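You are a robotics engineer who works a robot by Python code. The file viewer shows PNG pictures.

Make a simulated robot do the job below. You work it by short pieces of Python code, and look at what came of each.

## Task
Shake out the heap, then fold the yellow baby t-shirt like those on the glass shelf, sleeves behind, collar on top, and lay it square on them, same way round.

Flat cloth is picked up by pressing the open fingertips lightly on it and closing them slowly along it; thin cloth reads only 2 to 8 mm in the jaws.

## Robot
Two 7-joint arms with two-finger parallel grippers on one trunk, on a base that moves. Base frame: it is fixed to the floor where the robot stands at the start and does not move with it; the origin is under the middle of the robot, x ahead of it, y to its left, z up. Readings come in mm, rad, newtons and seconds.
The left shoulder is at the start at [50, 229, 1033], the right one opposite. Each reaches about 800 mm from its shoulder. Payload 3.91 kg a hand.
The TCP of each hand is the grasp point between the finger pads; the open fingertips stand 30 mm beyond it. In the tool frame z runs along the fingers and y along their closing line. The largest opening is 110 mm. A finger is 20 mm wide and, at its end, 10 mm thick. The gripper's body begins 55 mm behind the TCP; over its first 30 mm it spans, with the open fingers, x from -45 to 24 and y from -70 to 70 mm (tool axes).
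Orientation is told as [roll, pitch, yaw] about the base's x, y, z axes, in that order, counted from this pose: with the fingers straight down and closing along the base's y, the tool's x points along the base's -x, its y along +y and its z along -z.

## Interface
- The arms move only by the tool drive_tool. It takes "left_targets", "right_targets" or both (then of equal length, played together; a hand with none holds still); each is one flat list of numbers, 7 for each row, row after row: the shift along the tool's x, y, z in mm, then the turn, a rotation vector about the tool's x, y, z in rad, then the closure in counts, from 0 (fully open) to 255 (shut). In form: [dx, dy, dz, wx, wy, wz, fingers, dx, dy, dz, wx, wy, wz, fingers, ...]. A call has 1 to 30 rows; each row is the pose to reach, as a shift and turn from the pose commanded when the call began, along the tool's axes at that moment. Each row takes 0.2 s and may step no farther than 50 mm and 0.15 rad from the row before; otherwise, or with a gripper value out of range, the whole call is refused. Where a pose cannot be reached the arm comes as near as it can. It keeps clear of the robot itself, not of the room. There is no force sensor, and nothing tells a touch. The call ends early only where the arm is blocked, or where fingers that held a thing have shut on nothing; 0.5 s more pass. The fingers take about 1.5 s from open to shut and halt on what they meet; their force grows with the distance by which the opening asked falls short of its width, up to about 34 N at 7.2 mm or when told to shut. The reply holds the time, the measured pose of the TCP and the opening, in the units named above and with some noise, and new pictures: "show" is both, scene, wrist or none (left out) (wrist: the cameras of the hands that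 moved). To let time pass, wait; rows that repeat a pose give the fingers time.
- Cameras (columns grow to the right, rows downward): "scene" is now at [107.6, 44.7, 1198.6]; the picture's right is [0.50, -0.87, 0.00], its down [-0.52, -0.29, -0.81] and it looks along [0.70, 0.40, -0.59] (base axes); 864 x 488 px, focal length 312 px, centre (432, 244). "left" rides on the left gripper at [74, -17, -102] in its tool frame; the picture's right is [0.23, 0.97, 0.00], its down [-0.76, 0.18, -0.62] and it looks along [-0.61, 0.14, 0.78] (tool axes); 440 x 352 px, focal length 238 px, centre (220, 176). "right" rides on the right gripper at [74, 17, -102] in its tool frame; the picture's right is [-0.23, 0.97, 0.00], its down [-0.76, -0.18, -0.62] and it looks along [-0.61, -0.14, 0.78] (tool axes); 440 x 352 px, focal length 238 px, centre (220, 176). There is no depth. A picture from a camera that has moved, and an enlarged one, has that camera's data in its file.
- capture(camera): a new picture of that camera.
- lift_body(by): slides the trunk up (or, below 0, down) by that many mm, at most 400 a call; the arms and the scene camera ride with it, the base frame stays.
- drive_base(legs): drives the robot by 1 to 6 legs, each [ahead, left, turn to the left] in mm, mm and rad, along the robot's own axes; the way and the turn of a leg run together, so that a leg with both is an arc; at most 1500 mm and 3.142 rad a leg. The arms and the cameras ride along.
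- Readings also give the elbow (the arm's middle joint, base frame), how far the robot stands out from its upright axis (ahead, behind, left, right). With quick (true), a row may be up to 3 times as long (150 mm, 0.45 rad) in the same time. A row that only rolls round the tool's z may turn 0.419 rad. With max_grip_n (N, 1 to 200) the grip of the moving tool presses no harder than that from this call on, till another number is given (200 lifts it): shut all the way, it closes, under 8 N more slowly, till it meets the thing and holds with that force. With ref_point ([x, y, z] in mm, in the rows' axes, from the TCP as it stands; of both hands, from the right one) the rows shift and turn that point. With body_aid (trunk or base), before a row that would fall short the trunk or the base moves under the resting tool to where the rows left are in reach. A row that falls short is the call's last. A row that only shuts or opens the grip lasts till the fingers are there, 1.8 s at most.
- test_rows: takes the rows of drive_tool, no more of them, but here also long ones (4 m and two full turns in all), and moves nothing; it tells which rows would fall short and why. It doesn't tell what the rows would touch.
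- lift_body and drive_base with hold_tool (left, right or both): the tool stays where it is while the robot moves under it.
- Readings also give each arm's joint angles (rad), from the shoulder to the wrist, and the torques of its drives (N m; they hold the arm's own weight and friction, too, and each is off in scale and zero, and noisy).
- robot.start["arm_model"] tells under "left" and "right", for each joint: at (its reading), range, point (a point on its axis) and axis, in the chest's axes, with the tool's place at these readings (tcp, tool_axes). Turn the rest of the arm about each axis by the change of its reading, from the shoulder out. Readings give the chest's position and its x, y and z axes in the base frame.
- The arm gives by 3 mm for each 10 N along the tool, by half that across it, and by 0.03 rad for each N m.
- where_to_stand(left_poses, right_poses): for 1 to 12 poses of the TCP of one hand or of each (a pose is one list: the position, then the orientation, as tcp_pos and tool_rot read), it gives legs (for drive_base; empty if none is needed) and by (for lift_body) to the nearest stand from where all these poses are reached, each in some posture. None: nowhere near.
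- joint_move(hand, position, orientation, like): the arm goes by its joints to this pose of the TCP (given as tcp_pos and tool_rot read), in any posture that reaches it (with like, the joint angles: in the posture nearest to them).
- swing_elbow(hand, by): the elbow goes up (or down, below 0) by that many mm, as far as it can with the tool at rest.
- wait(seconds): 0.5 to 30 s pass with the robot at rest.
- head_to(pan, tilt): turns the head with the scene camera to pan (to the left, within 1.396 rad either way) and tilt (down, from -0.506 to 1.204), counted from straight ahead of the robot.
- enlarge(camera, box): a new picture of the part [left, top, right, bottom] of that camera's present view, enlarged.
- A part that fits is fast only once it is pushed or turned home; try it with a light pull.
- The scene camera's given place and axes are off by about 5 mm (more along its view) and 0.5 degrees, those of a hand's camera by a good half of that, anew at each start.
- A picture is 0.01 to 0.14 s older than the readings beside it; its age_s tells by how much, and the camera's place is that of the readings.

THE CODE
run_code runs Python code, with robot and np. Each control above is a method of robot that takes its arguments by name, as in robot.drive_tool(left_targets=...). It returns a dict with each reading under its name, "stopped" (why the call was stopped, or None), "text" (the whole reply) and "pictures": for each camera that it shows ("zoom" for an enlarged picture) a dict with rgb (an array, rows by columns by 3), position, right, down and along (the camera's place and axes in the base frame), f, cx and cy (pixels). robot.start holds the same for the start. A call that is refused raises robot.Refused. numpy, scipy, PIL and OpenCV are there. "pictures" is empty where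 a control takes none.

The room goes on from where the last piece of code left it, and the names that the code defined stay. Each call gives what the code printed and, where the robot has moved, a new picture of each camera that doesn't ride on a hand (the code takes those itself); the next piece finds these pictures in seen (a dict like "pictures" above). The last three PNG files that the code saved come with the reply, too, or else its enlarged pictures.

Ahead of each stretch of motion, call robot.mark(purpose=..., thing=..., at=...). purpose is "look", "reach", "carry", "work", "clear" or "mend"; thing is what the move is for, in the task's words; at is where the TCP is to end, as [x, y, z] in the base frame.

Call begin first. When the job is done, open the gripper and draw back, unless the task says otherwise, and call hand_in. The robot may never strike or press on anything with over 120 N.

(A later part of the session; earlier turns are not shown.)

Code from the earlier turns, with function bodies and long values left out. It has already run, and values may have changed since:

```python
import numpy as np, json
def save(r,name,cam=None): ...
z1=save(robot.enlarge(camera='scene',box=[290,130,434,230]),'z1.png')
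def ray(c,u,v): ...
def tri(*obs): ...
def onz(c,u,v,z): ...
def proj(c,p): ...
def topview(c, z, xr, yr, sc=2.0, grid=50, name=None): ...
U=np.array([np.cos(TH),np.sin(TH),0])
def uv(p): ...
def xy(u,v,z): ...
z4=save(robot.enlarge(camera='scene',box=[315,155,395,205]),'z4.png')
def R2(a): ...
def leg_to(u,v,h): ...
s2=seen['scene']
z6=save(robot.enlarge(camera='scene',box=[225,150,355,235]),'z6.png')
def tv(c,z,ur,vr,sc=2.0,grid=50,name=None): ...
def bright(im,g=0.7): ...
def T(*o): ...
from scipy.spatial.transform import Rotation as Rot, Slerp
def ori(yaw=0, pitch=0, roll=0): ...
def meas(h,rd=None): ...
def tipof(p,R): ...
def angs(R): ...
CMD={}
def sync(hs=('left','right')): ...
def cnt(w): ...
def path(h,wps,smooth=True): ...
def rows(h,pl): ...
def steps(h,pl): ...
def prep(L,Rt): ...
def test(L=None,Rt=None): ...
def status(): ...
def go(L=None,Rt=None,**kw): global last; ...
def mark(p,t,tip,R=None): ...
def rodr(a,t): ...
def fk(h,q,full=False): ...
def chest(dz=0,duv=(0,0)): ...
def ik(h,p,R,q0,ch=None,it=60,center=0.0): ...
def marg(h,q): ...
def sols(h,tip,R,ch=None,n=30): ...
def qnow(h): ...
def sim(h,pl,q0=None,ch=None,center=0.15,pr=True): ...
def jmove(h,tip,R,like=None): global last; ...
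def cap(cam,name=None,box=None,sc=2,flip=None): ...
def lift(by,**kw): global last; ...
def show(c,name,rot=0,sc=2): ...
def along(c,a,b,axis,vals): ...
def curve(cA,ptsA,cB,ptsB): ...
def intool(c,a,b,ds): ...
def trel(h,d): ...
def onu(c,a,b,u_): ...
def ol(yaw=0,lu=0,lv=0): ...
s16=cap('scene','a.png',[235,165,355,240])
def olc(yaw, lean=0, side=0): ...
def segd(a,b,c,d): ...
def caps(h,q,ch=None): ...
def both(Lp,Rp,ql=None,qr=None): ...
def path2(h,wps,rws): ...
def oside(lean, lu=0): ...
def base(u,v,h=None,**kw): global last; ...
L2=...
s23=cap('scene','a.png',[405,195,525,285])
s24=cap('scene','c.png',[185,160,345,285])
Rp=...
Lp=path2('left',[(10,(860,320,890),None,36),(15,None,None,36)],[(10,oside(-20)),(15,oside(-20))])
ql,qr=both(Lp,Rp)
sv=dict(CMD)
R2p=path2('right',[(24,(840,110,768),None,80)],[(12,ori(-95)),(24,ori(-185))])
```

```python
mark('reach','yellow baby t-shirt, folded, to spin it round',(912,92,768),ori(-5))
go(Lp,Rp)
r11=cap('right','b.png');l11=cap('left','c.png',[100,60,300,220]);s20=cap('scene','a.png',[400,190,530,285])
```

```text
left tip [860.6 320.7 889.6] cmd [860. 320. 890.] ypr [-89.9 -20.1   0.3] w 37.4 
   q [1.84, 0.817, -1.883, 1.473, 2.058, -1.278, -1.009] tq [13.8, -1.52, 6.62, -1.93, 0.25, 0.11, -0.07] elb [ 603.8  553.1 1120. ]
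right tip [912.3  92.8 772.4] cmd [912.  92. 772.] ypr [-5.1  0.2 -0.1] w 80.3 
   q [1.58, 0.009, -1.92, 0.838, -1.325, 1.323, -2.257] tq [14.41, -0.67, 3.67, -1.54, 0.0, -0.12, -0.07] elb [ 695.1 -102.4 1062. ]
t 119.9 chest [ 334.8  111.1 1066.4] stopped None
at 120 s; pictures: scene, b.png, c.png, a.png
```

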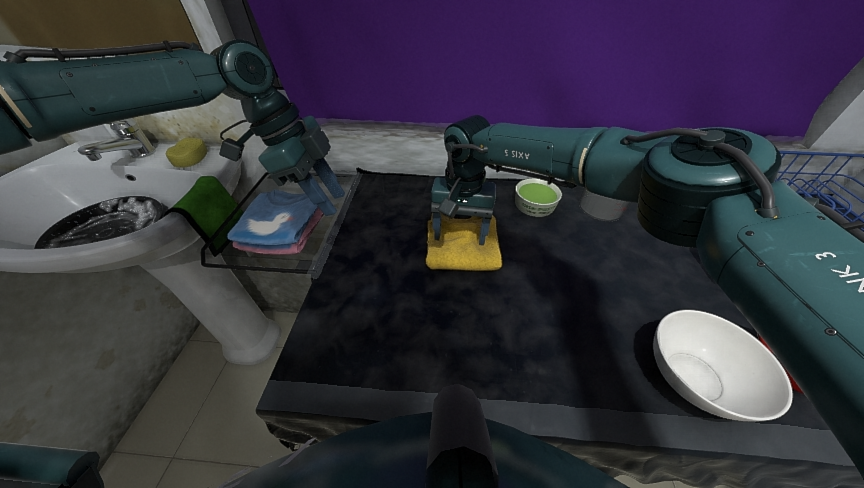

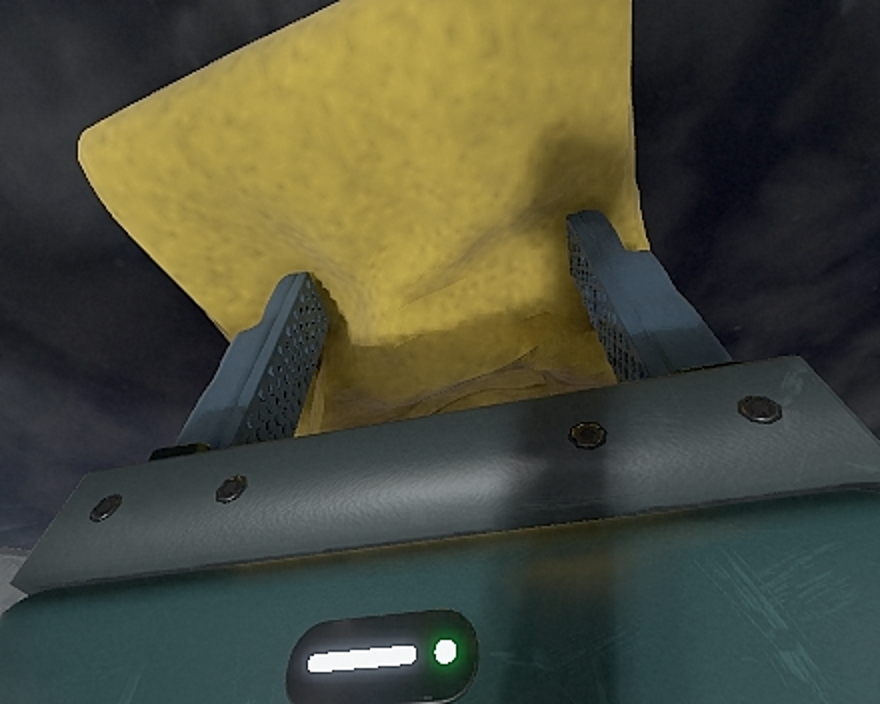

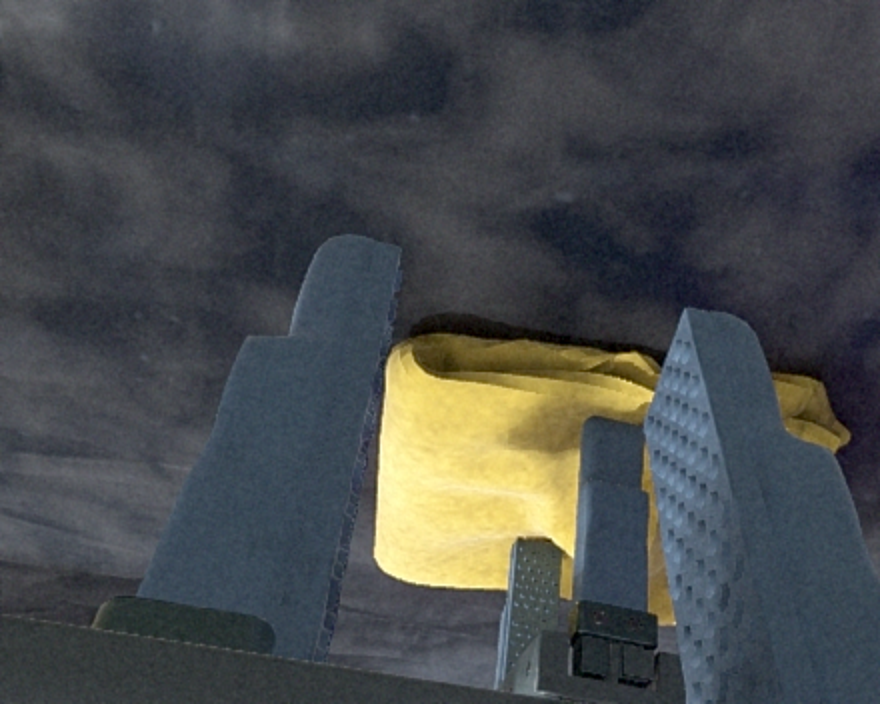

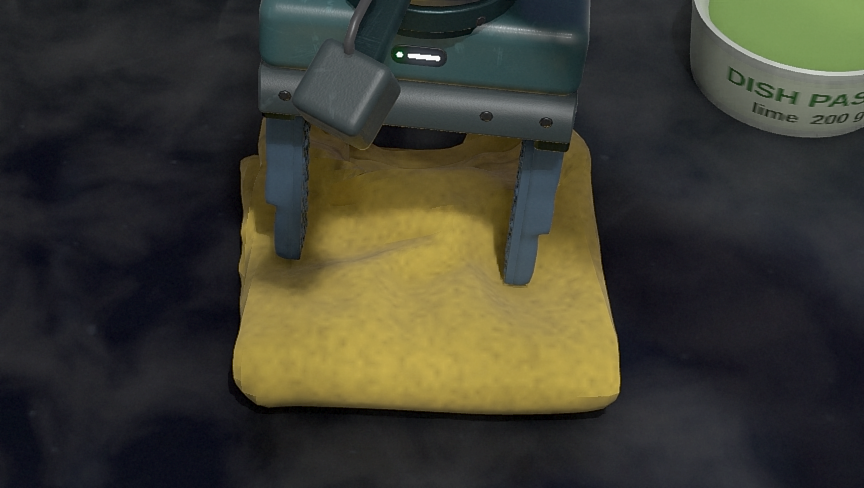

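```python
mark('work','yellow baby t-shirt, spin the folded shirt half round',(840,110,767),ori(-185))
go(None,path2('right',[(2,(912,92,767),None,80),(3,None,None,80),(8,(899,95,767),None,80)],[(3,ori(-5)),(8,ori(-37))]))
l11=cap('left','c.png',[100,60,300,220]);s20=cap('scene','a.png',[400,190,530,300])
```

```text
left tip [860.5 320.8 889.6] cmd [860. 320. 890.] ypr [-89.9 -20.1   0.2] w 37.4 
   q [1.838, 0.819, -1.883, 1.473, 2.058, -1.276, -1.009] tq [13.98, -1.24, 6.59, -1.85, 0.25, 0.1, -0.04] elb [ 603.7  553.2 1121. ]
right tip [899.8  95.5 768.1] cmd [899.  95. 767.] ypr [-37.3   0.    0. ] w 80.3 
   q [1.609, 0.03, -1.981, 0.932, -1.286, 1.272, -1.641] tq [14.25, -0.29, 3.95, -1.85, 0.19, 0.09, -0.09] elb [ 695.7 -108.7 1071. ]
t 122.1 chest [ 334.7  111.  1067.1] stopped None
at 122 s; pictures: scene, c.png, a.png
```

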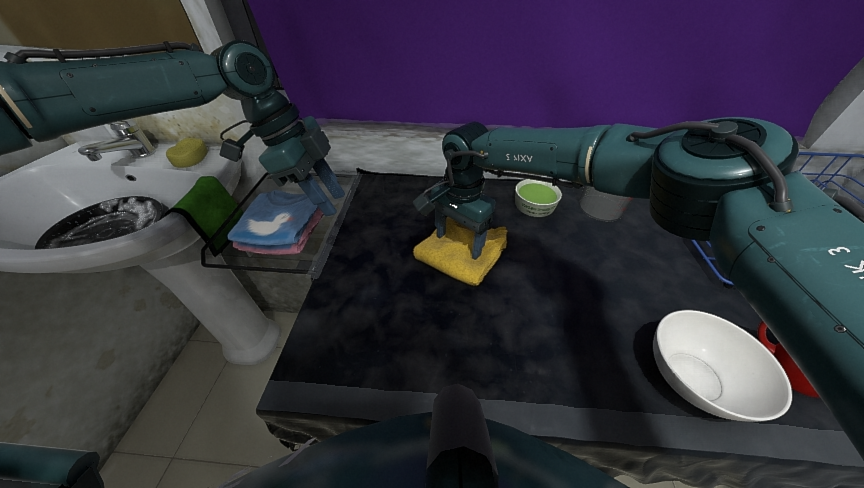

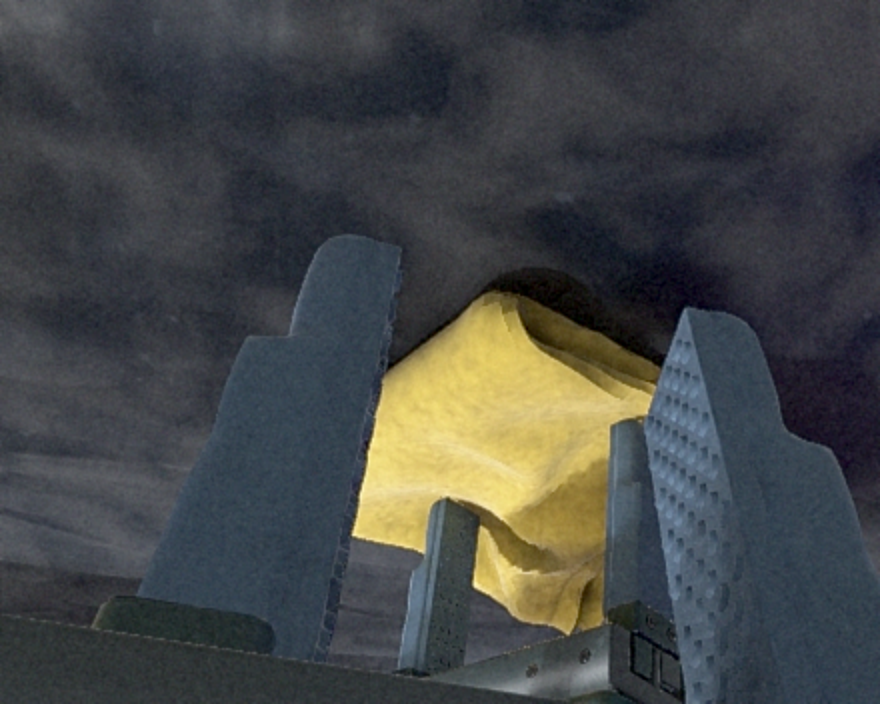

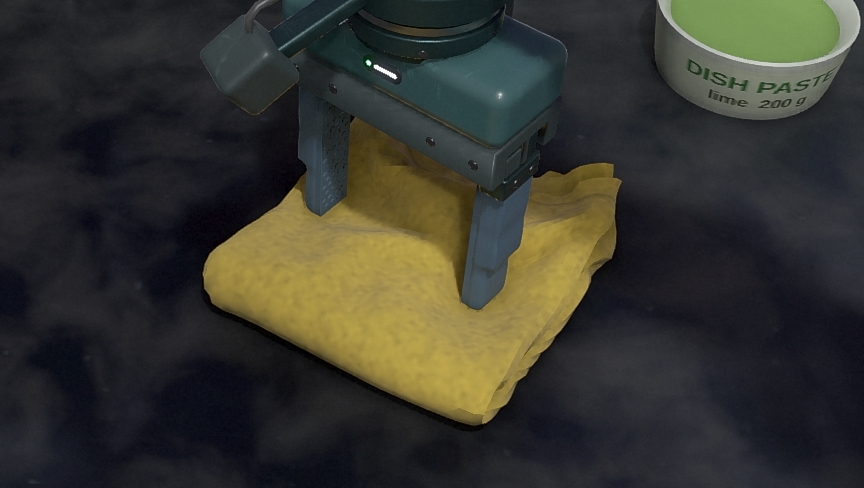

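```python
_=tv(s20,772,(770,1030),(-40,220),3,25,'b.png')
r11=cap('right','c.png')
```

```text
at 122 s; pictures: b.png, c.png
```

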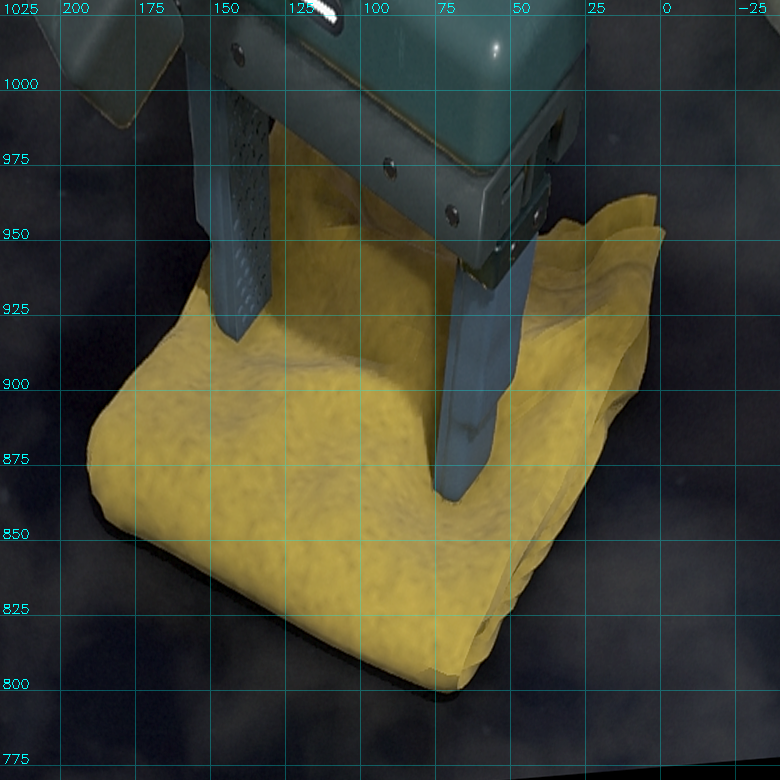

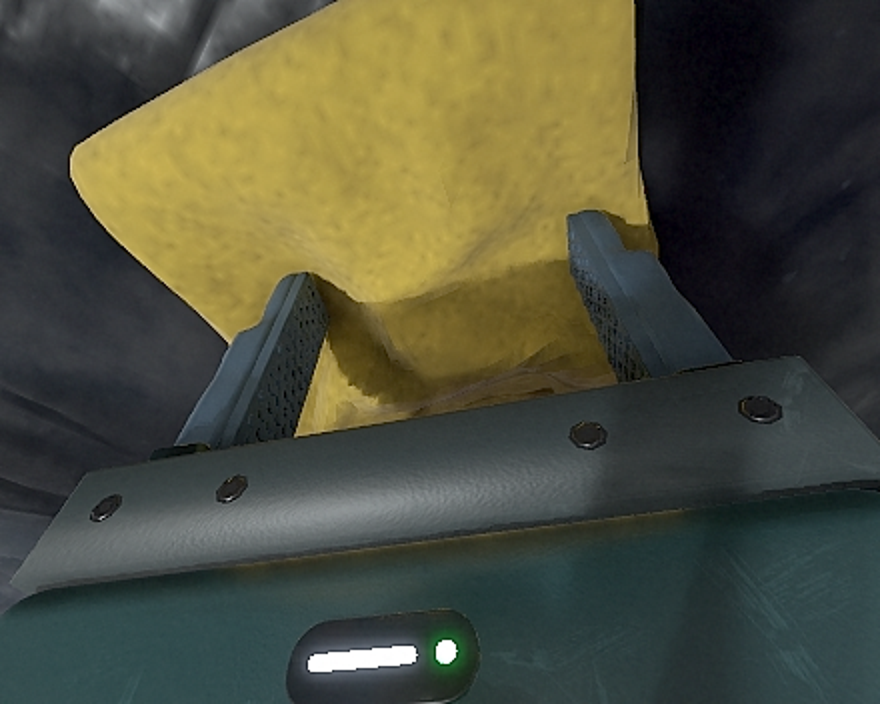

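```python
Rp=path2('right',[(20,(800,112,767),None,80)],[(10,ori(-112)),(20,ori(-187))])
test(None,Rp);go(None,Rp)
r11=cap('right','c.png');s20=cap('scene','a.png',[380,220,540,335])
```

```text
{'right': (np.float64(5.0), 0.131)}
every row is in reach
left tip [860.6 320.7 889.4] cmd [860. 320. 890.] ypr [-89.9 -20.1   0.2] w 37.4 
   q [1.838, 0.819, -1.883, 1.473, 2.058, -1.278, -1.009] tq [14.28, -1.32, 6.8, -1.99, 0.31, 0.03, -0.05] elb [ 603.7  553.2 1121. ]
right tip [800.6 113.4 767.9] cmd [800. 112. 767.] ypr [ 1.73e+02 -1.00e-01 -1.00e-01] w 80.0 
   q [1.862, 0.047, -2.236, 1.454, -1.134, 0.995, 1.297] tq [12.63, 0.61, 3.93, -1.89, 0.14, 0.07, -0.09] elb [ 685.4 -116.5 1144.2]
t 126.8 chest [ 334.8  110.8 1066.7] stopped None
at 128 s; pictures: scene, c.png, a.png
```

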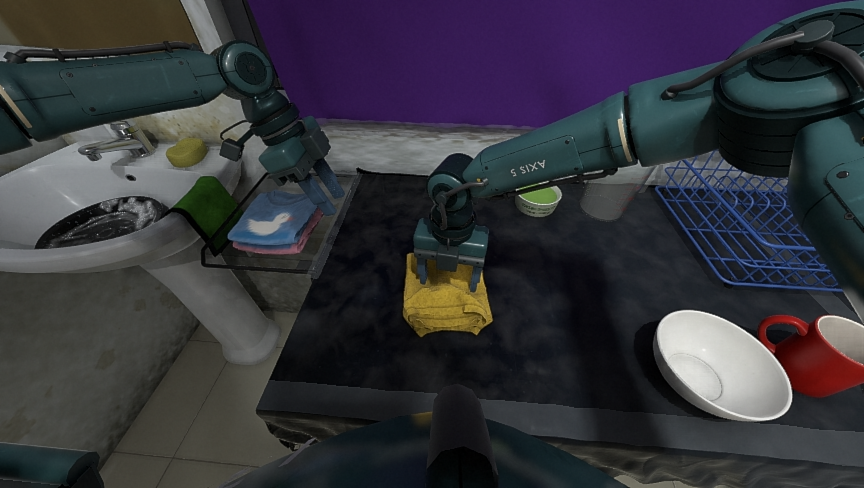

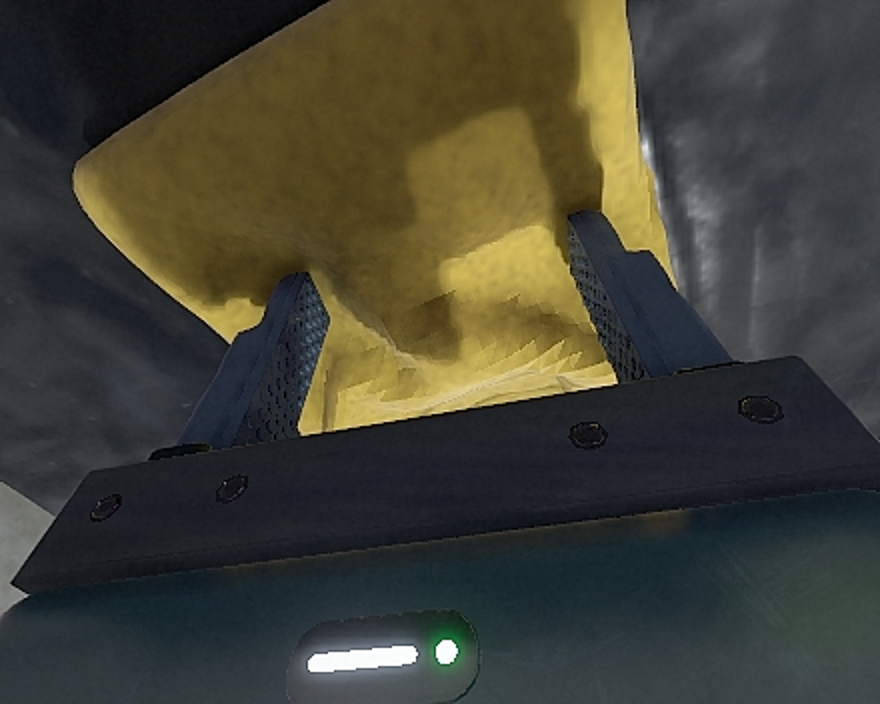

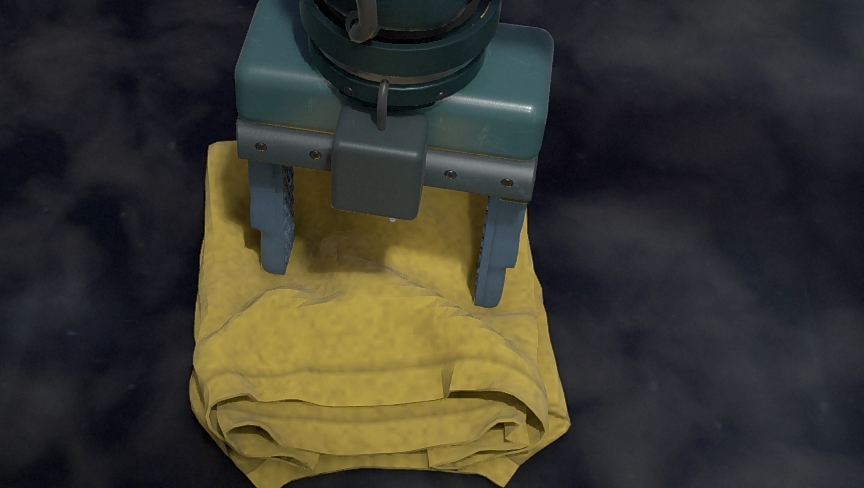

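```python
LF=oside(-22,-14);RF=oside(24,-14)
Rp=path2('right',[(3,(802,110,812),None,76),(10,(845,50,840),None,40),(16,(862,66,803),None,36)],[(2,ori(-187)),(15,RF),(16,RF)])
Lp=path2('left',[(6,(860,315,888),None,36),(12,(861,215,835),None,36),(16,(862,158,803),None,36)],[(14,LF),(16,LF)])
test(Lp,Rp);both(Lp,Rp)
mark('reach','yellow baby t-shirt, folded, at its fold edge',(860,158,766),LF)
go(Lp,Rp)
r11=cap('right','c.png');l11=cap('left','b.png');s20=cap('scene','a.png',[370,220,530,345])
```

```text
{'left': (np.float64(24.3), 0.018), 'right': (np.float64(18.3), 0.13)}
every row is in reach
gaps [123, 124, 133, 144, 157, 172, 185, 188, 185, 169, 147, 128, 111, 94, 75, 56] err 0.0 marg 0.4 [ 1.51  0.36 -1.68  1.11  2.03 -1.34 -0.85] [ 1.48  0.37 -1.64  1.12 -1.13  1.34 -0.85]
left tip [862.4 158.6 802.8] cmd [862. 158. 803.] ypr [-84.7 -21.2 -14.8] w 37.4 
   q [1.59, 0.339, -1.848, 1.107, 2.169, -1.271, -0.901] tq [16.57, 0.57, 6.03, -1.66, 0.47, -0.1, -0.1] elb [ 683.8  424.5 1067.9]
right tip [862.   67.2 803.3] cmd [862.  66. 803.] ypr [-96.   23.1 -15.2] w 37.1 
   q [1.546, 0.36, -1.773, 1.115, -1.012, 1.278, -0.89] tq [14.97, 0.3, 4.96, 0.04, 0.45, -0.18, -0.04] elb [ 681.6 -208.3 1055.9]
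t 131.5 chest [ 335.1  111.2 1067.7] stopped None
at 132 s; pictures: scene, c.png, b.png, a.png
```

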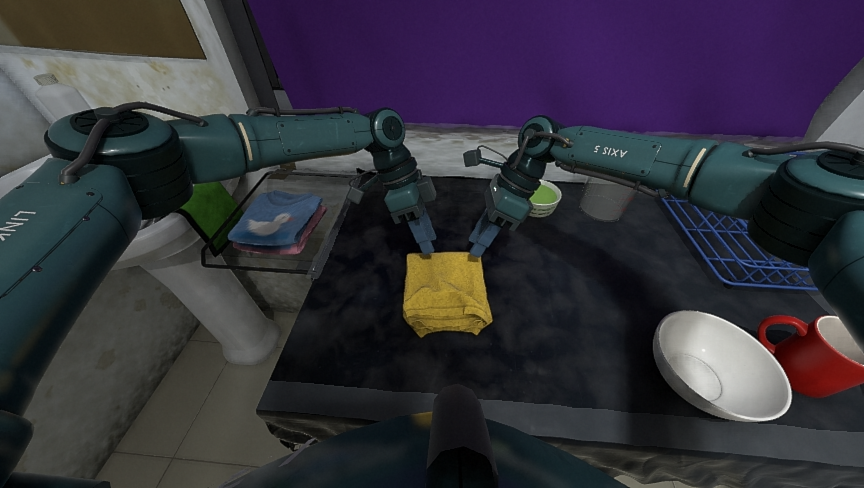

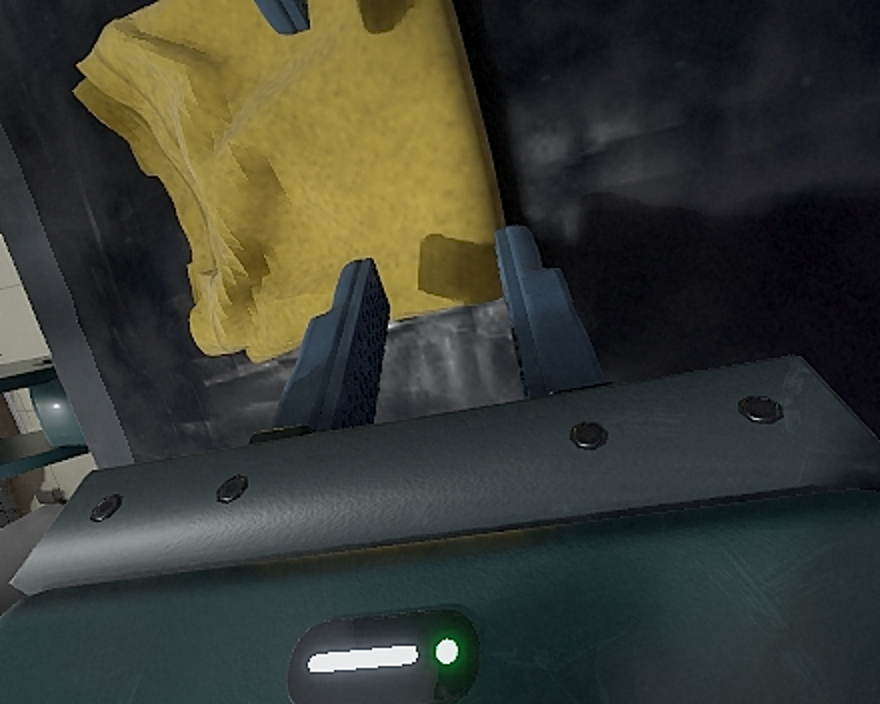

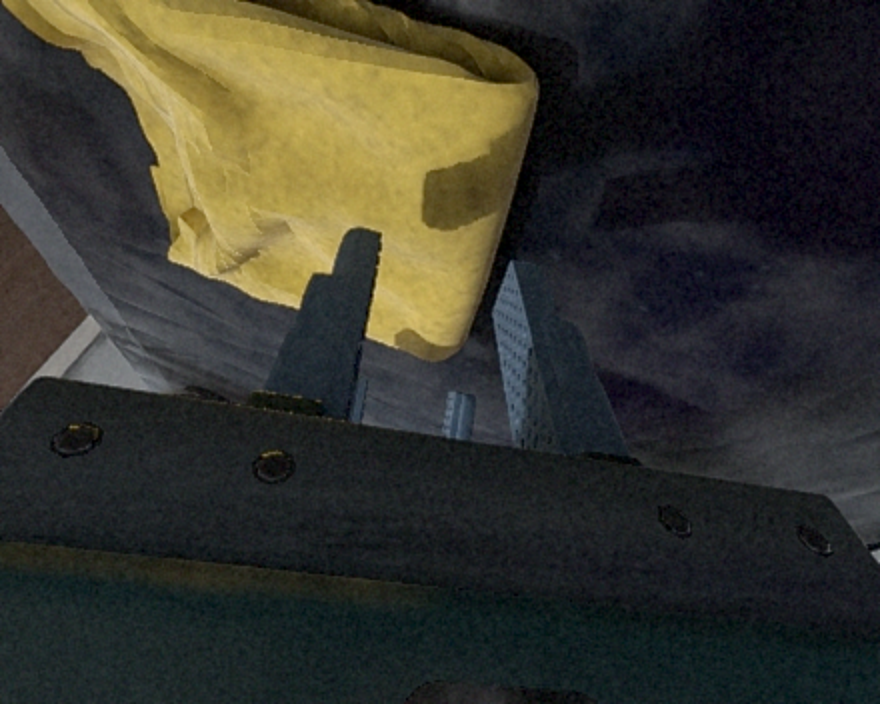

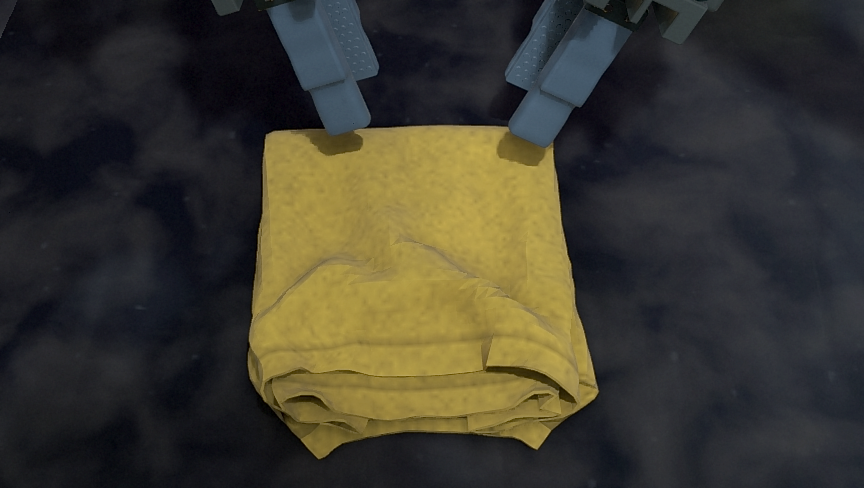

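```python
print('L cam edge',[uv(onz(l11,a/2,b/2,768)) for a,b in ((538,90),(505,225),(468,340))])
print('R cam edge',[uv(onz(r11,a/2,b/2,768)) for a,b in ((455,10),(482,130),(500,225))])
print('scene',[uv(onz(s20,a,b,773)) for a,b in ((268,133),(400,126),(550,130))])
print('collar',[uv(onz(s20,a,b,761)) for a,b in ((319,458),(537,449),(598,396),(248,375))])
print('sides',[uv(onz(s20,a,b,768)) for a,b in ((263,160),(555,160),(253,300),(574,290))])
print('corner',T((s20,268,133),(l11,533/2,80/2)))
_=tv(s20,768,(680,910),(20,220),4,25,'a.png')
```

```text
L cam edge [array([868.5, 204.9, 768. ]), array([875.7, 157.1, 768. ]), array([883. ,  80.8, 768. ])]
R cam edge [array([873. , 151.1, 768. ]), array([875.1, 112.9, 768. ]), array([875.7,  79.9, 768. ])]
scene [array([866.8, 200.6, 773. ]), array([877.3, 134.4, 773. ]), array([880.7,  58.4, 773. ])]
collar [array([697. , 156.5, 761. ]), array([708.5,  67. , 761. ]), array([735.8,  40.5, 761. ]), array([733.6, 191.6, 761. ])]
sides [array([852.8, 201.4, 768. ]), array([865. ,  55.8, 768. ]), array([768.1, 194. , 768. ]), array([785.7,  49.6, 768. ])]
corner (array([868.1, 203.7, 768.3]), [3.4, 3.4])
at 132 s; pictures: a.png
```

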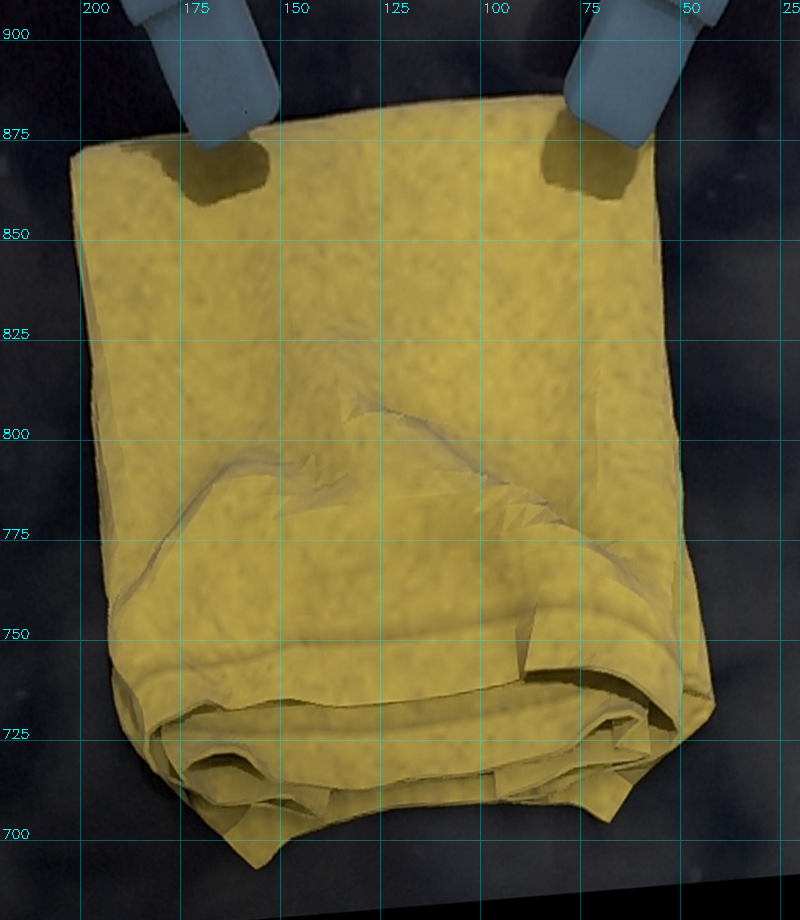

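```python
def yw(R,a): return Rot.from_euler('z',a,degrees=True).as_matrix()@R
LF=yw(oside(-22,-14),5.5);RF=yw(oside(24,-14),5.5)
Lp=path2('left',[(3,(861,173,790),None,32),(6,(860,173,765.5),None,32)],[(3,LF),(6,LF)])
Rp=path2('right',[(3,(868,82,790),None,32),(6,(868,83,766.5),None,32)],[(3,RF),(6,RF)])
test(Lp,Rp);both(Lp,Rp);go(Lp,Rp)
r11=cap('right','b.png',[130,50,310,200]);l11=cap('left','c.png',[130,40,310,190])
```

```text
{'left': (np.float64(9.6), 0.032), 'right': (np.float64(9.1), 0.032)}
every row is in reach
gaps [56, 56, 55, 55, 55, 55] err 0.0 marg 0.65 [ 1.47  0.41 -1.75  1.16  2.03 -1.22 -0.81] [ 1.45  0.25 -1.74  0.94 -1.05  1.32 -1.04]
left tip [860.4 173.5 765.2] cmd [860.  173.  765.5] ypr [-78.9 -21.2 -15. ] w 33.5 
   q [1.536, 0.389, -1.883, 1.15, 2.147, -1.161, -0.846] tq [15.99, 0.24, 5.73, -1.11, 0.3, 0.02, -0.02] elb [ 678.5  440.4 1053. ]
right tip [867.8  84.2 766.5] cmd [868.   83.  766.5] ypr [-90.6  23.2 -15.3] w 33.1 
   q [1.463, 0.237, -1.77, 0.929, -1.023, 1.311, -1.044] tq [14.18, -0.46, 4.2, -0.44, 0.42, -0.16, -0.07] elb [ 688.8 -172.  1033. ]
t 133.2 chest [ 334.7  111.  1069.4] stopped None
at 133 s; pictures: scene, b.png, c.png
```

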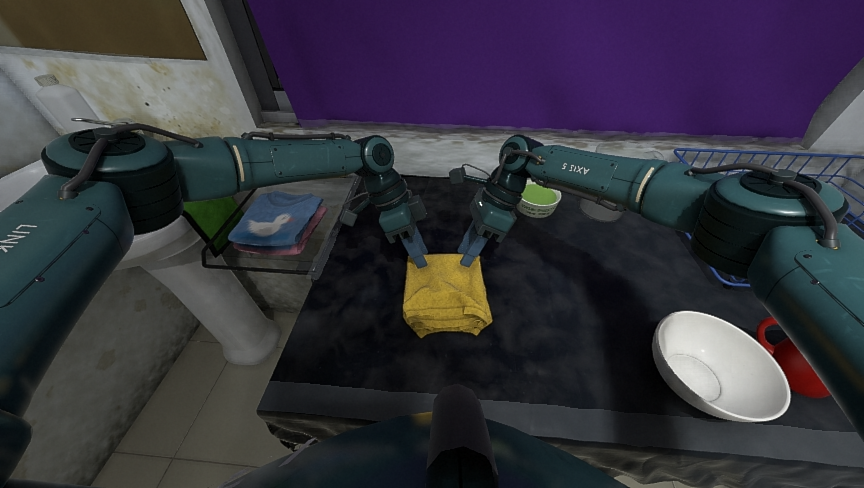

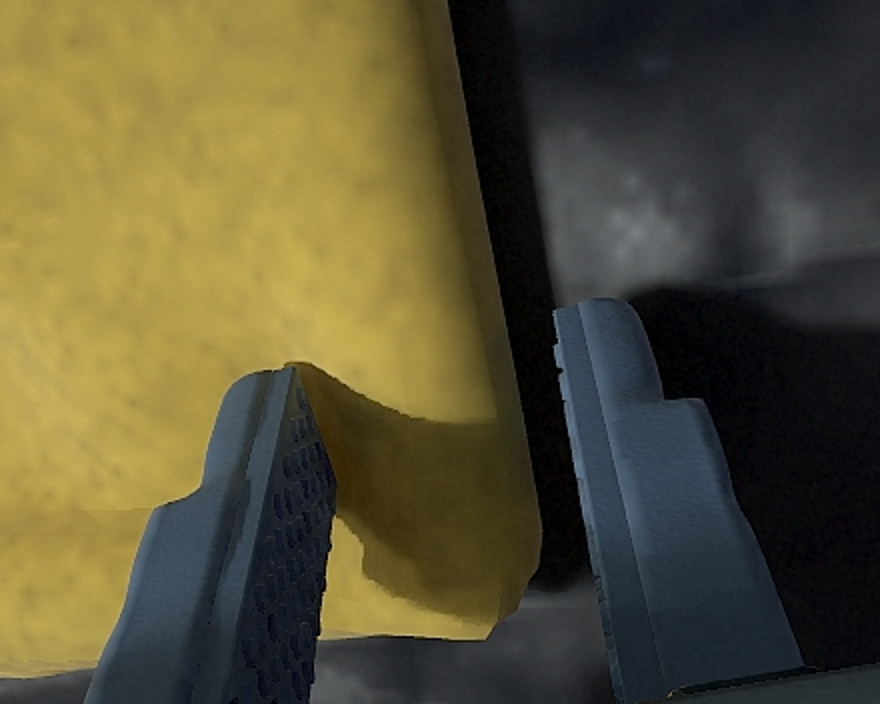

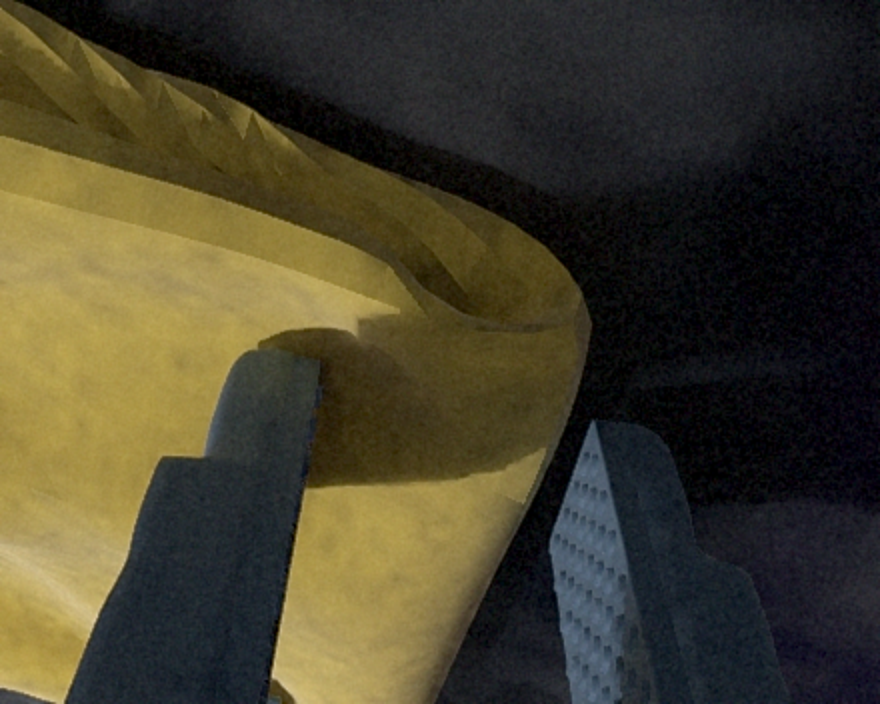

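```python
def scoop(h,lv,dz):
    p,R=CMD[h];tip=p+30*R[:,2];yf=R[:,1]*np.sign(R[:,1]@U);N=tip-16.5*yf+[0,0,dz];out=[]
    ws=[32,28,24,20,16,12,8,0,0,0];ls=[14,14,15,16.5,18.5,21,23,24,24,24]
    for w,le in zip(ws,ls):
        Rn=yw(oside(lv,-le),5.5);yf=Rn[:,1]*np.sign(Rn[:,1]@U);t=N+max(w+2,10)/2*yf if w<32 else N+16.5*yf
        out.append((t-30*Rn[:,2],Rn,w))
    return out
Lp=scoop('left',-22,-1.5);Rp=scoop('right',24,-2);test(Lp,Rp);go(Lp,Rp)
r11=cap('right','b.png',[130,50,310,200]);l11=cap('left','c.png',[130,40,310,190]);s20=cap('scene','a.png',[370,220,530,345])
```

```text
{'left': (np.float64(1.5), 0.044), 'right': (np.float64(2.0), 0.044)}
every row is in reach
left tip [848.8 171.7 766.8] cmd [848.6 171.9 766. ] ypr [-75.1 -20.3 -25.6] w 8.2 
   q [1.484, 0.33, -1.838, 0.988, 2.246, -1.339, -0.89] tq [15.55, 0.63, 4.75, -0.84, 0.29, -0.2, -0.01] elb [ 683.1  421.6 1038. ]
right tip [857.2  82.8 768. ] cmd [856.6  81.9 766.5] ypr [-95.   21.7 -25.9] w 6.6 
   q [1.428, 0.136, -1.754, 0.705, -0.948, 1.51, -1.084] tq [13.54, -0.7, 2.86, 0.15, 0.29, 0.19, -0.03] elb [ 690.7 -140.5 1021.2]
t 135.3 chest [ 334.4  110.9 1069.3] stopped None
at 135 s; pictures: scene, b.png, c.png, a.png
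```

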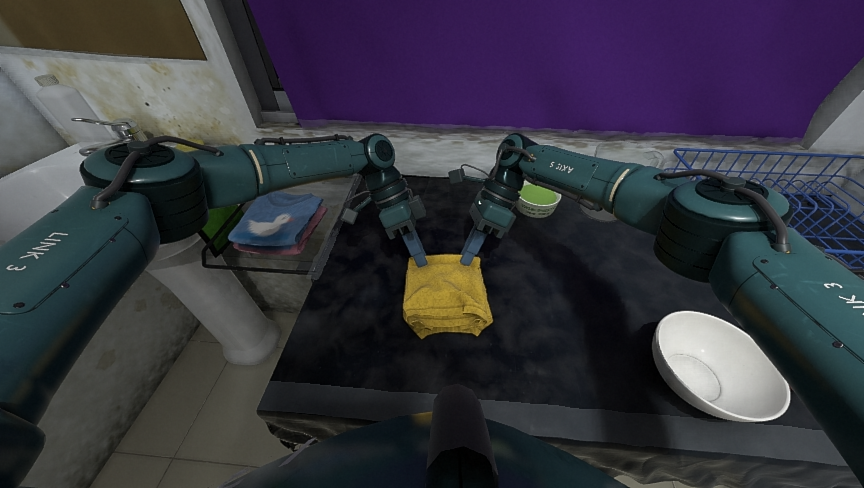

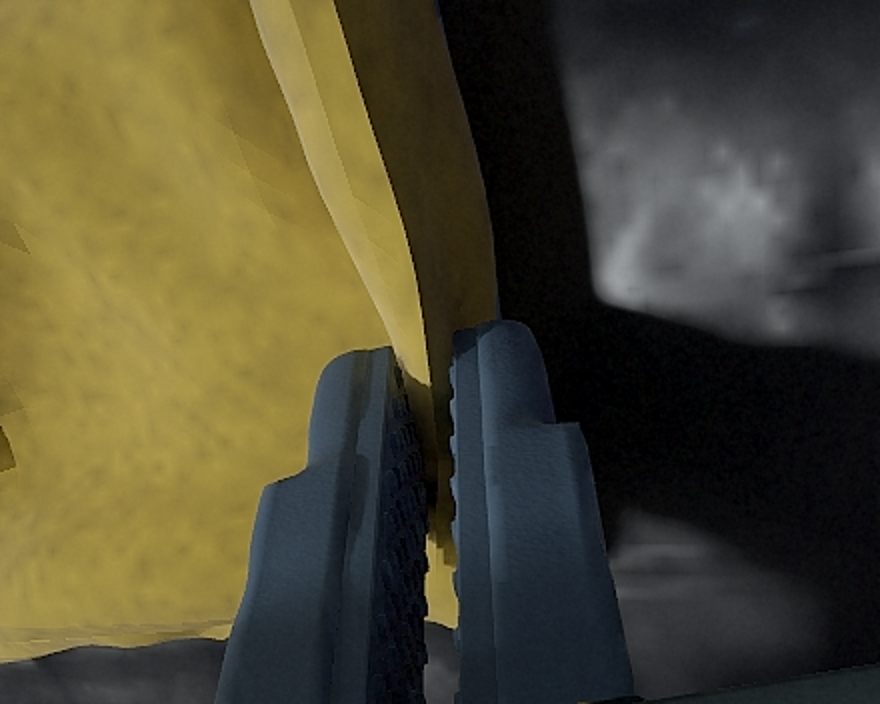

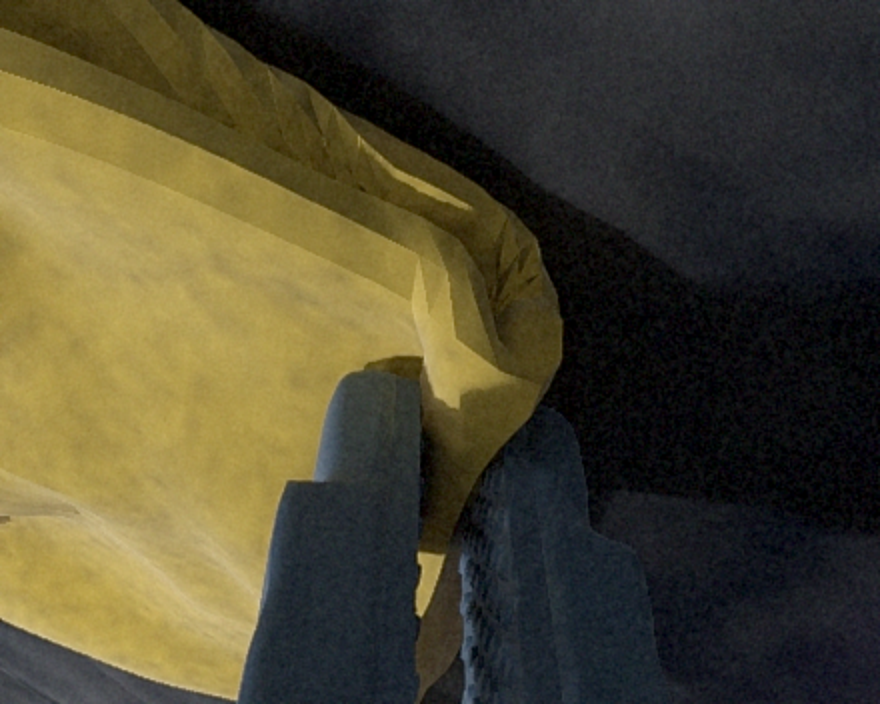

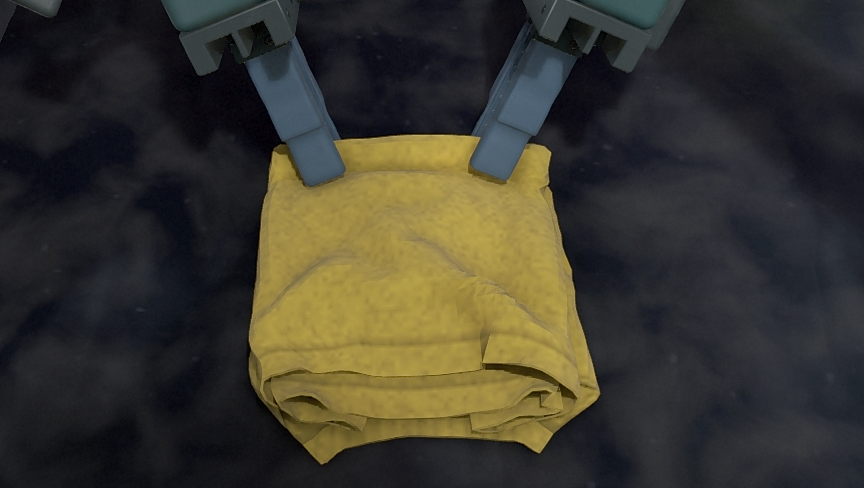

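```python
s25=cap('scene','a.png',[100,130,340,290])
print('towel near top',T((s24,85,193),(s2,193,176)),'towel far top',T((s24,205,66),(s2,218,148),(z1,185,90)))
print('towel low',T((s24,238,380),(s2,230,225)))
print('rail FL',T((s24,190,412),(z6,15,450)),'rail bend',T((s24,192,352),(z6,15,375)),'rail back',T((s24,443,50),(z1,375,128)))
print('collarL',T((s24,471,118),(z4,428,67),(s16,400,59)),'collarR',T((s24,612,127),(z4,664,100),(s16,615,74)))
print('beak',T((s24,541,230),(z4,538,204),(s16,530,220)),'blue FR',T((s24,660,150),(z4,739,139),(s16,693,108)))
print('blue near R',T((s24,551,326),(z4,538,330),(s16,545,357)),'blue near L',T((s24,288,300),(z4,118,255),(s16,131,325)))
_=tv(s24,795,(820,1060),(380,610),4,20,'b.png')
```

```text
towel near top (array([901.5, 674.5, 825.5]), [1.1, 1.1]) towel far top (array([1027.4,  695.4,  822.8]), [3.9, 1.1, 5.0])
towel low (array([876.4, 632.9, 713.5]), [1.7, 1.7])
rail FL (array([817.8, 604.1, 756.3]), [0.6, 0.6]) rail bend (array([858.3, 628.3, 756.2]), [0.4, 0.4]) rail back (array([1147.5,  624.8,  761.5]), [0.5, 0.5])
collarL (array([1025.9,  537.9,  794.4]), [1.1, 2.6, 1.6]) collarR (array([1027.5,  452.2,  791.4]), [1.2, 1.1, 0.3])
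beak (array([921.4, 447.5, 800.1]), [0.9, 1.8, 2.6]) blue FR (array([1012.9,  418.7,  787.2]), [1.1, 1.6, 0.5])
blue near R (array([863.9, 423.3, 787.5]), [0.6, 0.9, 1.4]) blue near L (array([865.5, 563.1, 792.4]), [1.4, 2.2, 0.9])
at 135 s; pictures: a.png, b.png
```

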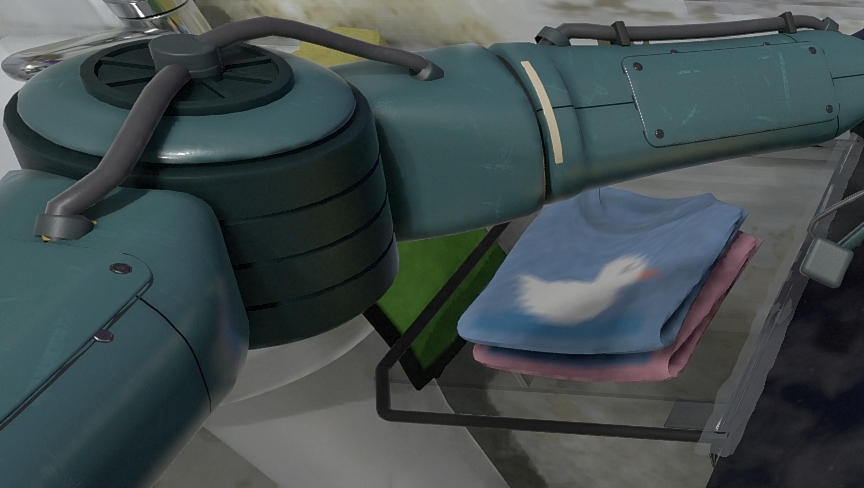

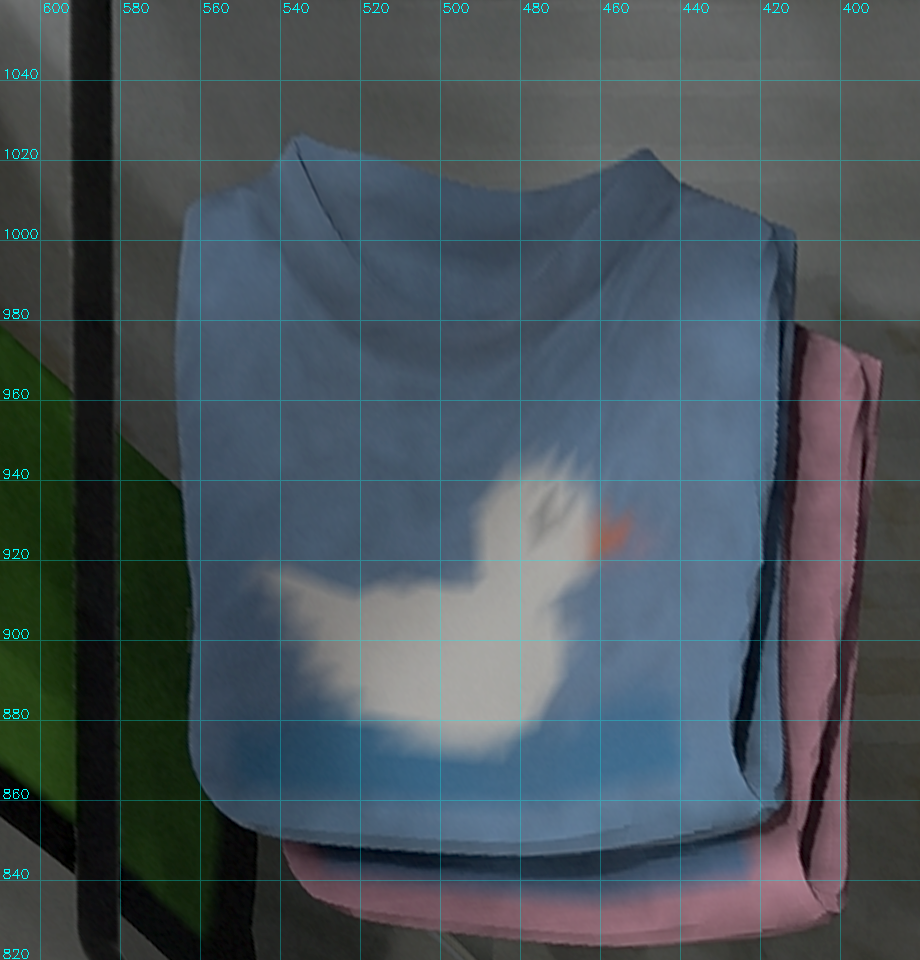

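```python
Lp=path2('left',[(2,(846,172,782),None,0),(8,(812,172,880),None,0),(15,(795,172,995),None,0)],[(1,CMD['left'][1]),(15,oside(-22,5))])
Rp=path2('right',[(2,(853.5,82,782.5),None,0),(8,(815.5,81.6,880.5),None,0),(15,(795,81.4,995.5),None,0)],[(1,CMD['right'][1]),(15,oside(24,5))])
test(Lp,Rp);both(Lp,Rp)
mark('carry','yellow baby t-shirt, folded, to the stack on the glass shelf',(880,538,812),oside(-22,30))
go(Lp,Rp)
r11=cap('right','b.png');l11=cap('left','c.png');s20=cap('scene','a.png',[360,150,540,310])
```

```text
{'left': (np.float64(20.1), 0.037), 'right': (np.float64(20.5), 0.037)}
every row is in reach
gaps [54, 54, 54, 54, 54, 54, 54, 54, 54, 55, 55, 55, 55, 55, 55] err 0.0 marg 0.49 [ 1.88  0.65 -1.57  1.75  1.95 -1.33 -0.47] [ 1.93  0.58 -1.63  1.73 -1.16  1.25 -0.45]
left tip [795.4 172.3 995.3] cmd [795. 172. 995.] ypr [-92.  -21.9   5.5] w 7.8 
   q [2.07, 0.635, -1.799, 1.747, 2.091, -1.203, -0.541] tq [12.45, -0.15, 6.37, -3.39, 0.0, 0.13, -0.1] elb [ 616.   507.9 1187.9]
right tip [795.2  82.7 996.2] cmd [795.   81.4 995.5] ypr [-87.7  24.    5.4] w 6.2 
   q [1.99, 0.574, -1.702, 1.719, -1.1, 1.206, -0.478] tq [11.23, -0.32, 5.53, -2.26, 0.07, -0.33, -0.09] elb [ 633.1 -269.2 1174.9]
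t 138.8 chest [ 334.9  110.9 1066.9] stopped None
at 139 s; pictures: scene, b.png, c.png, a.png
```

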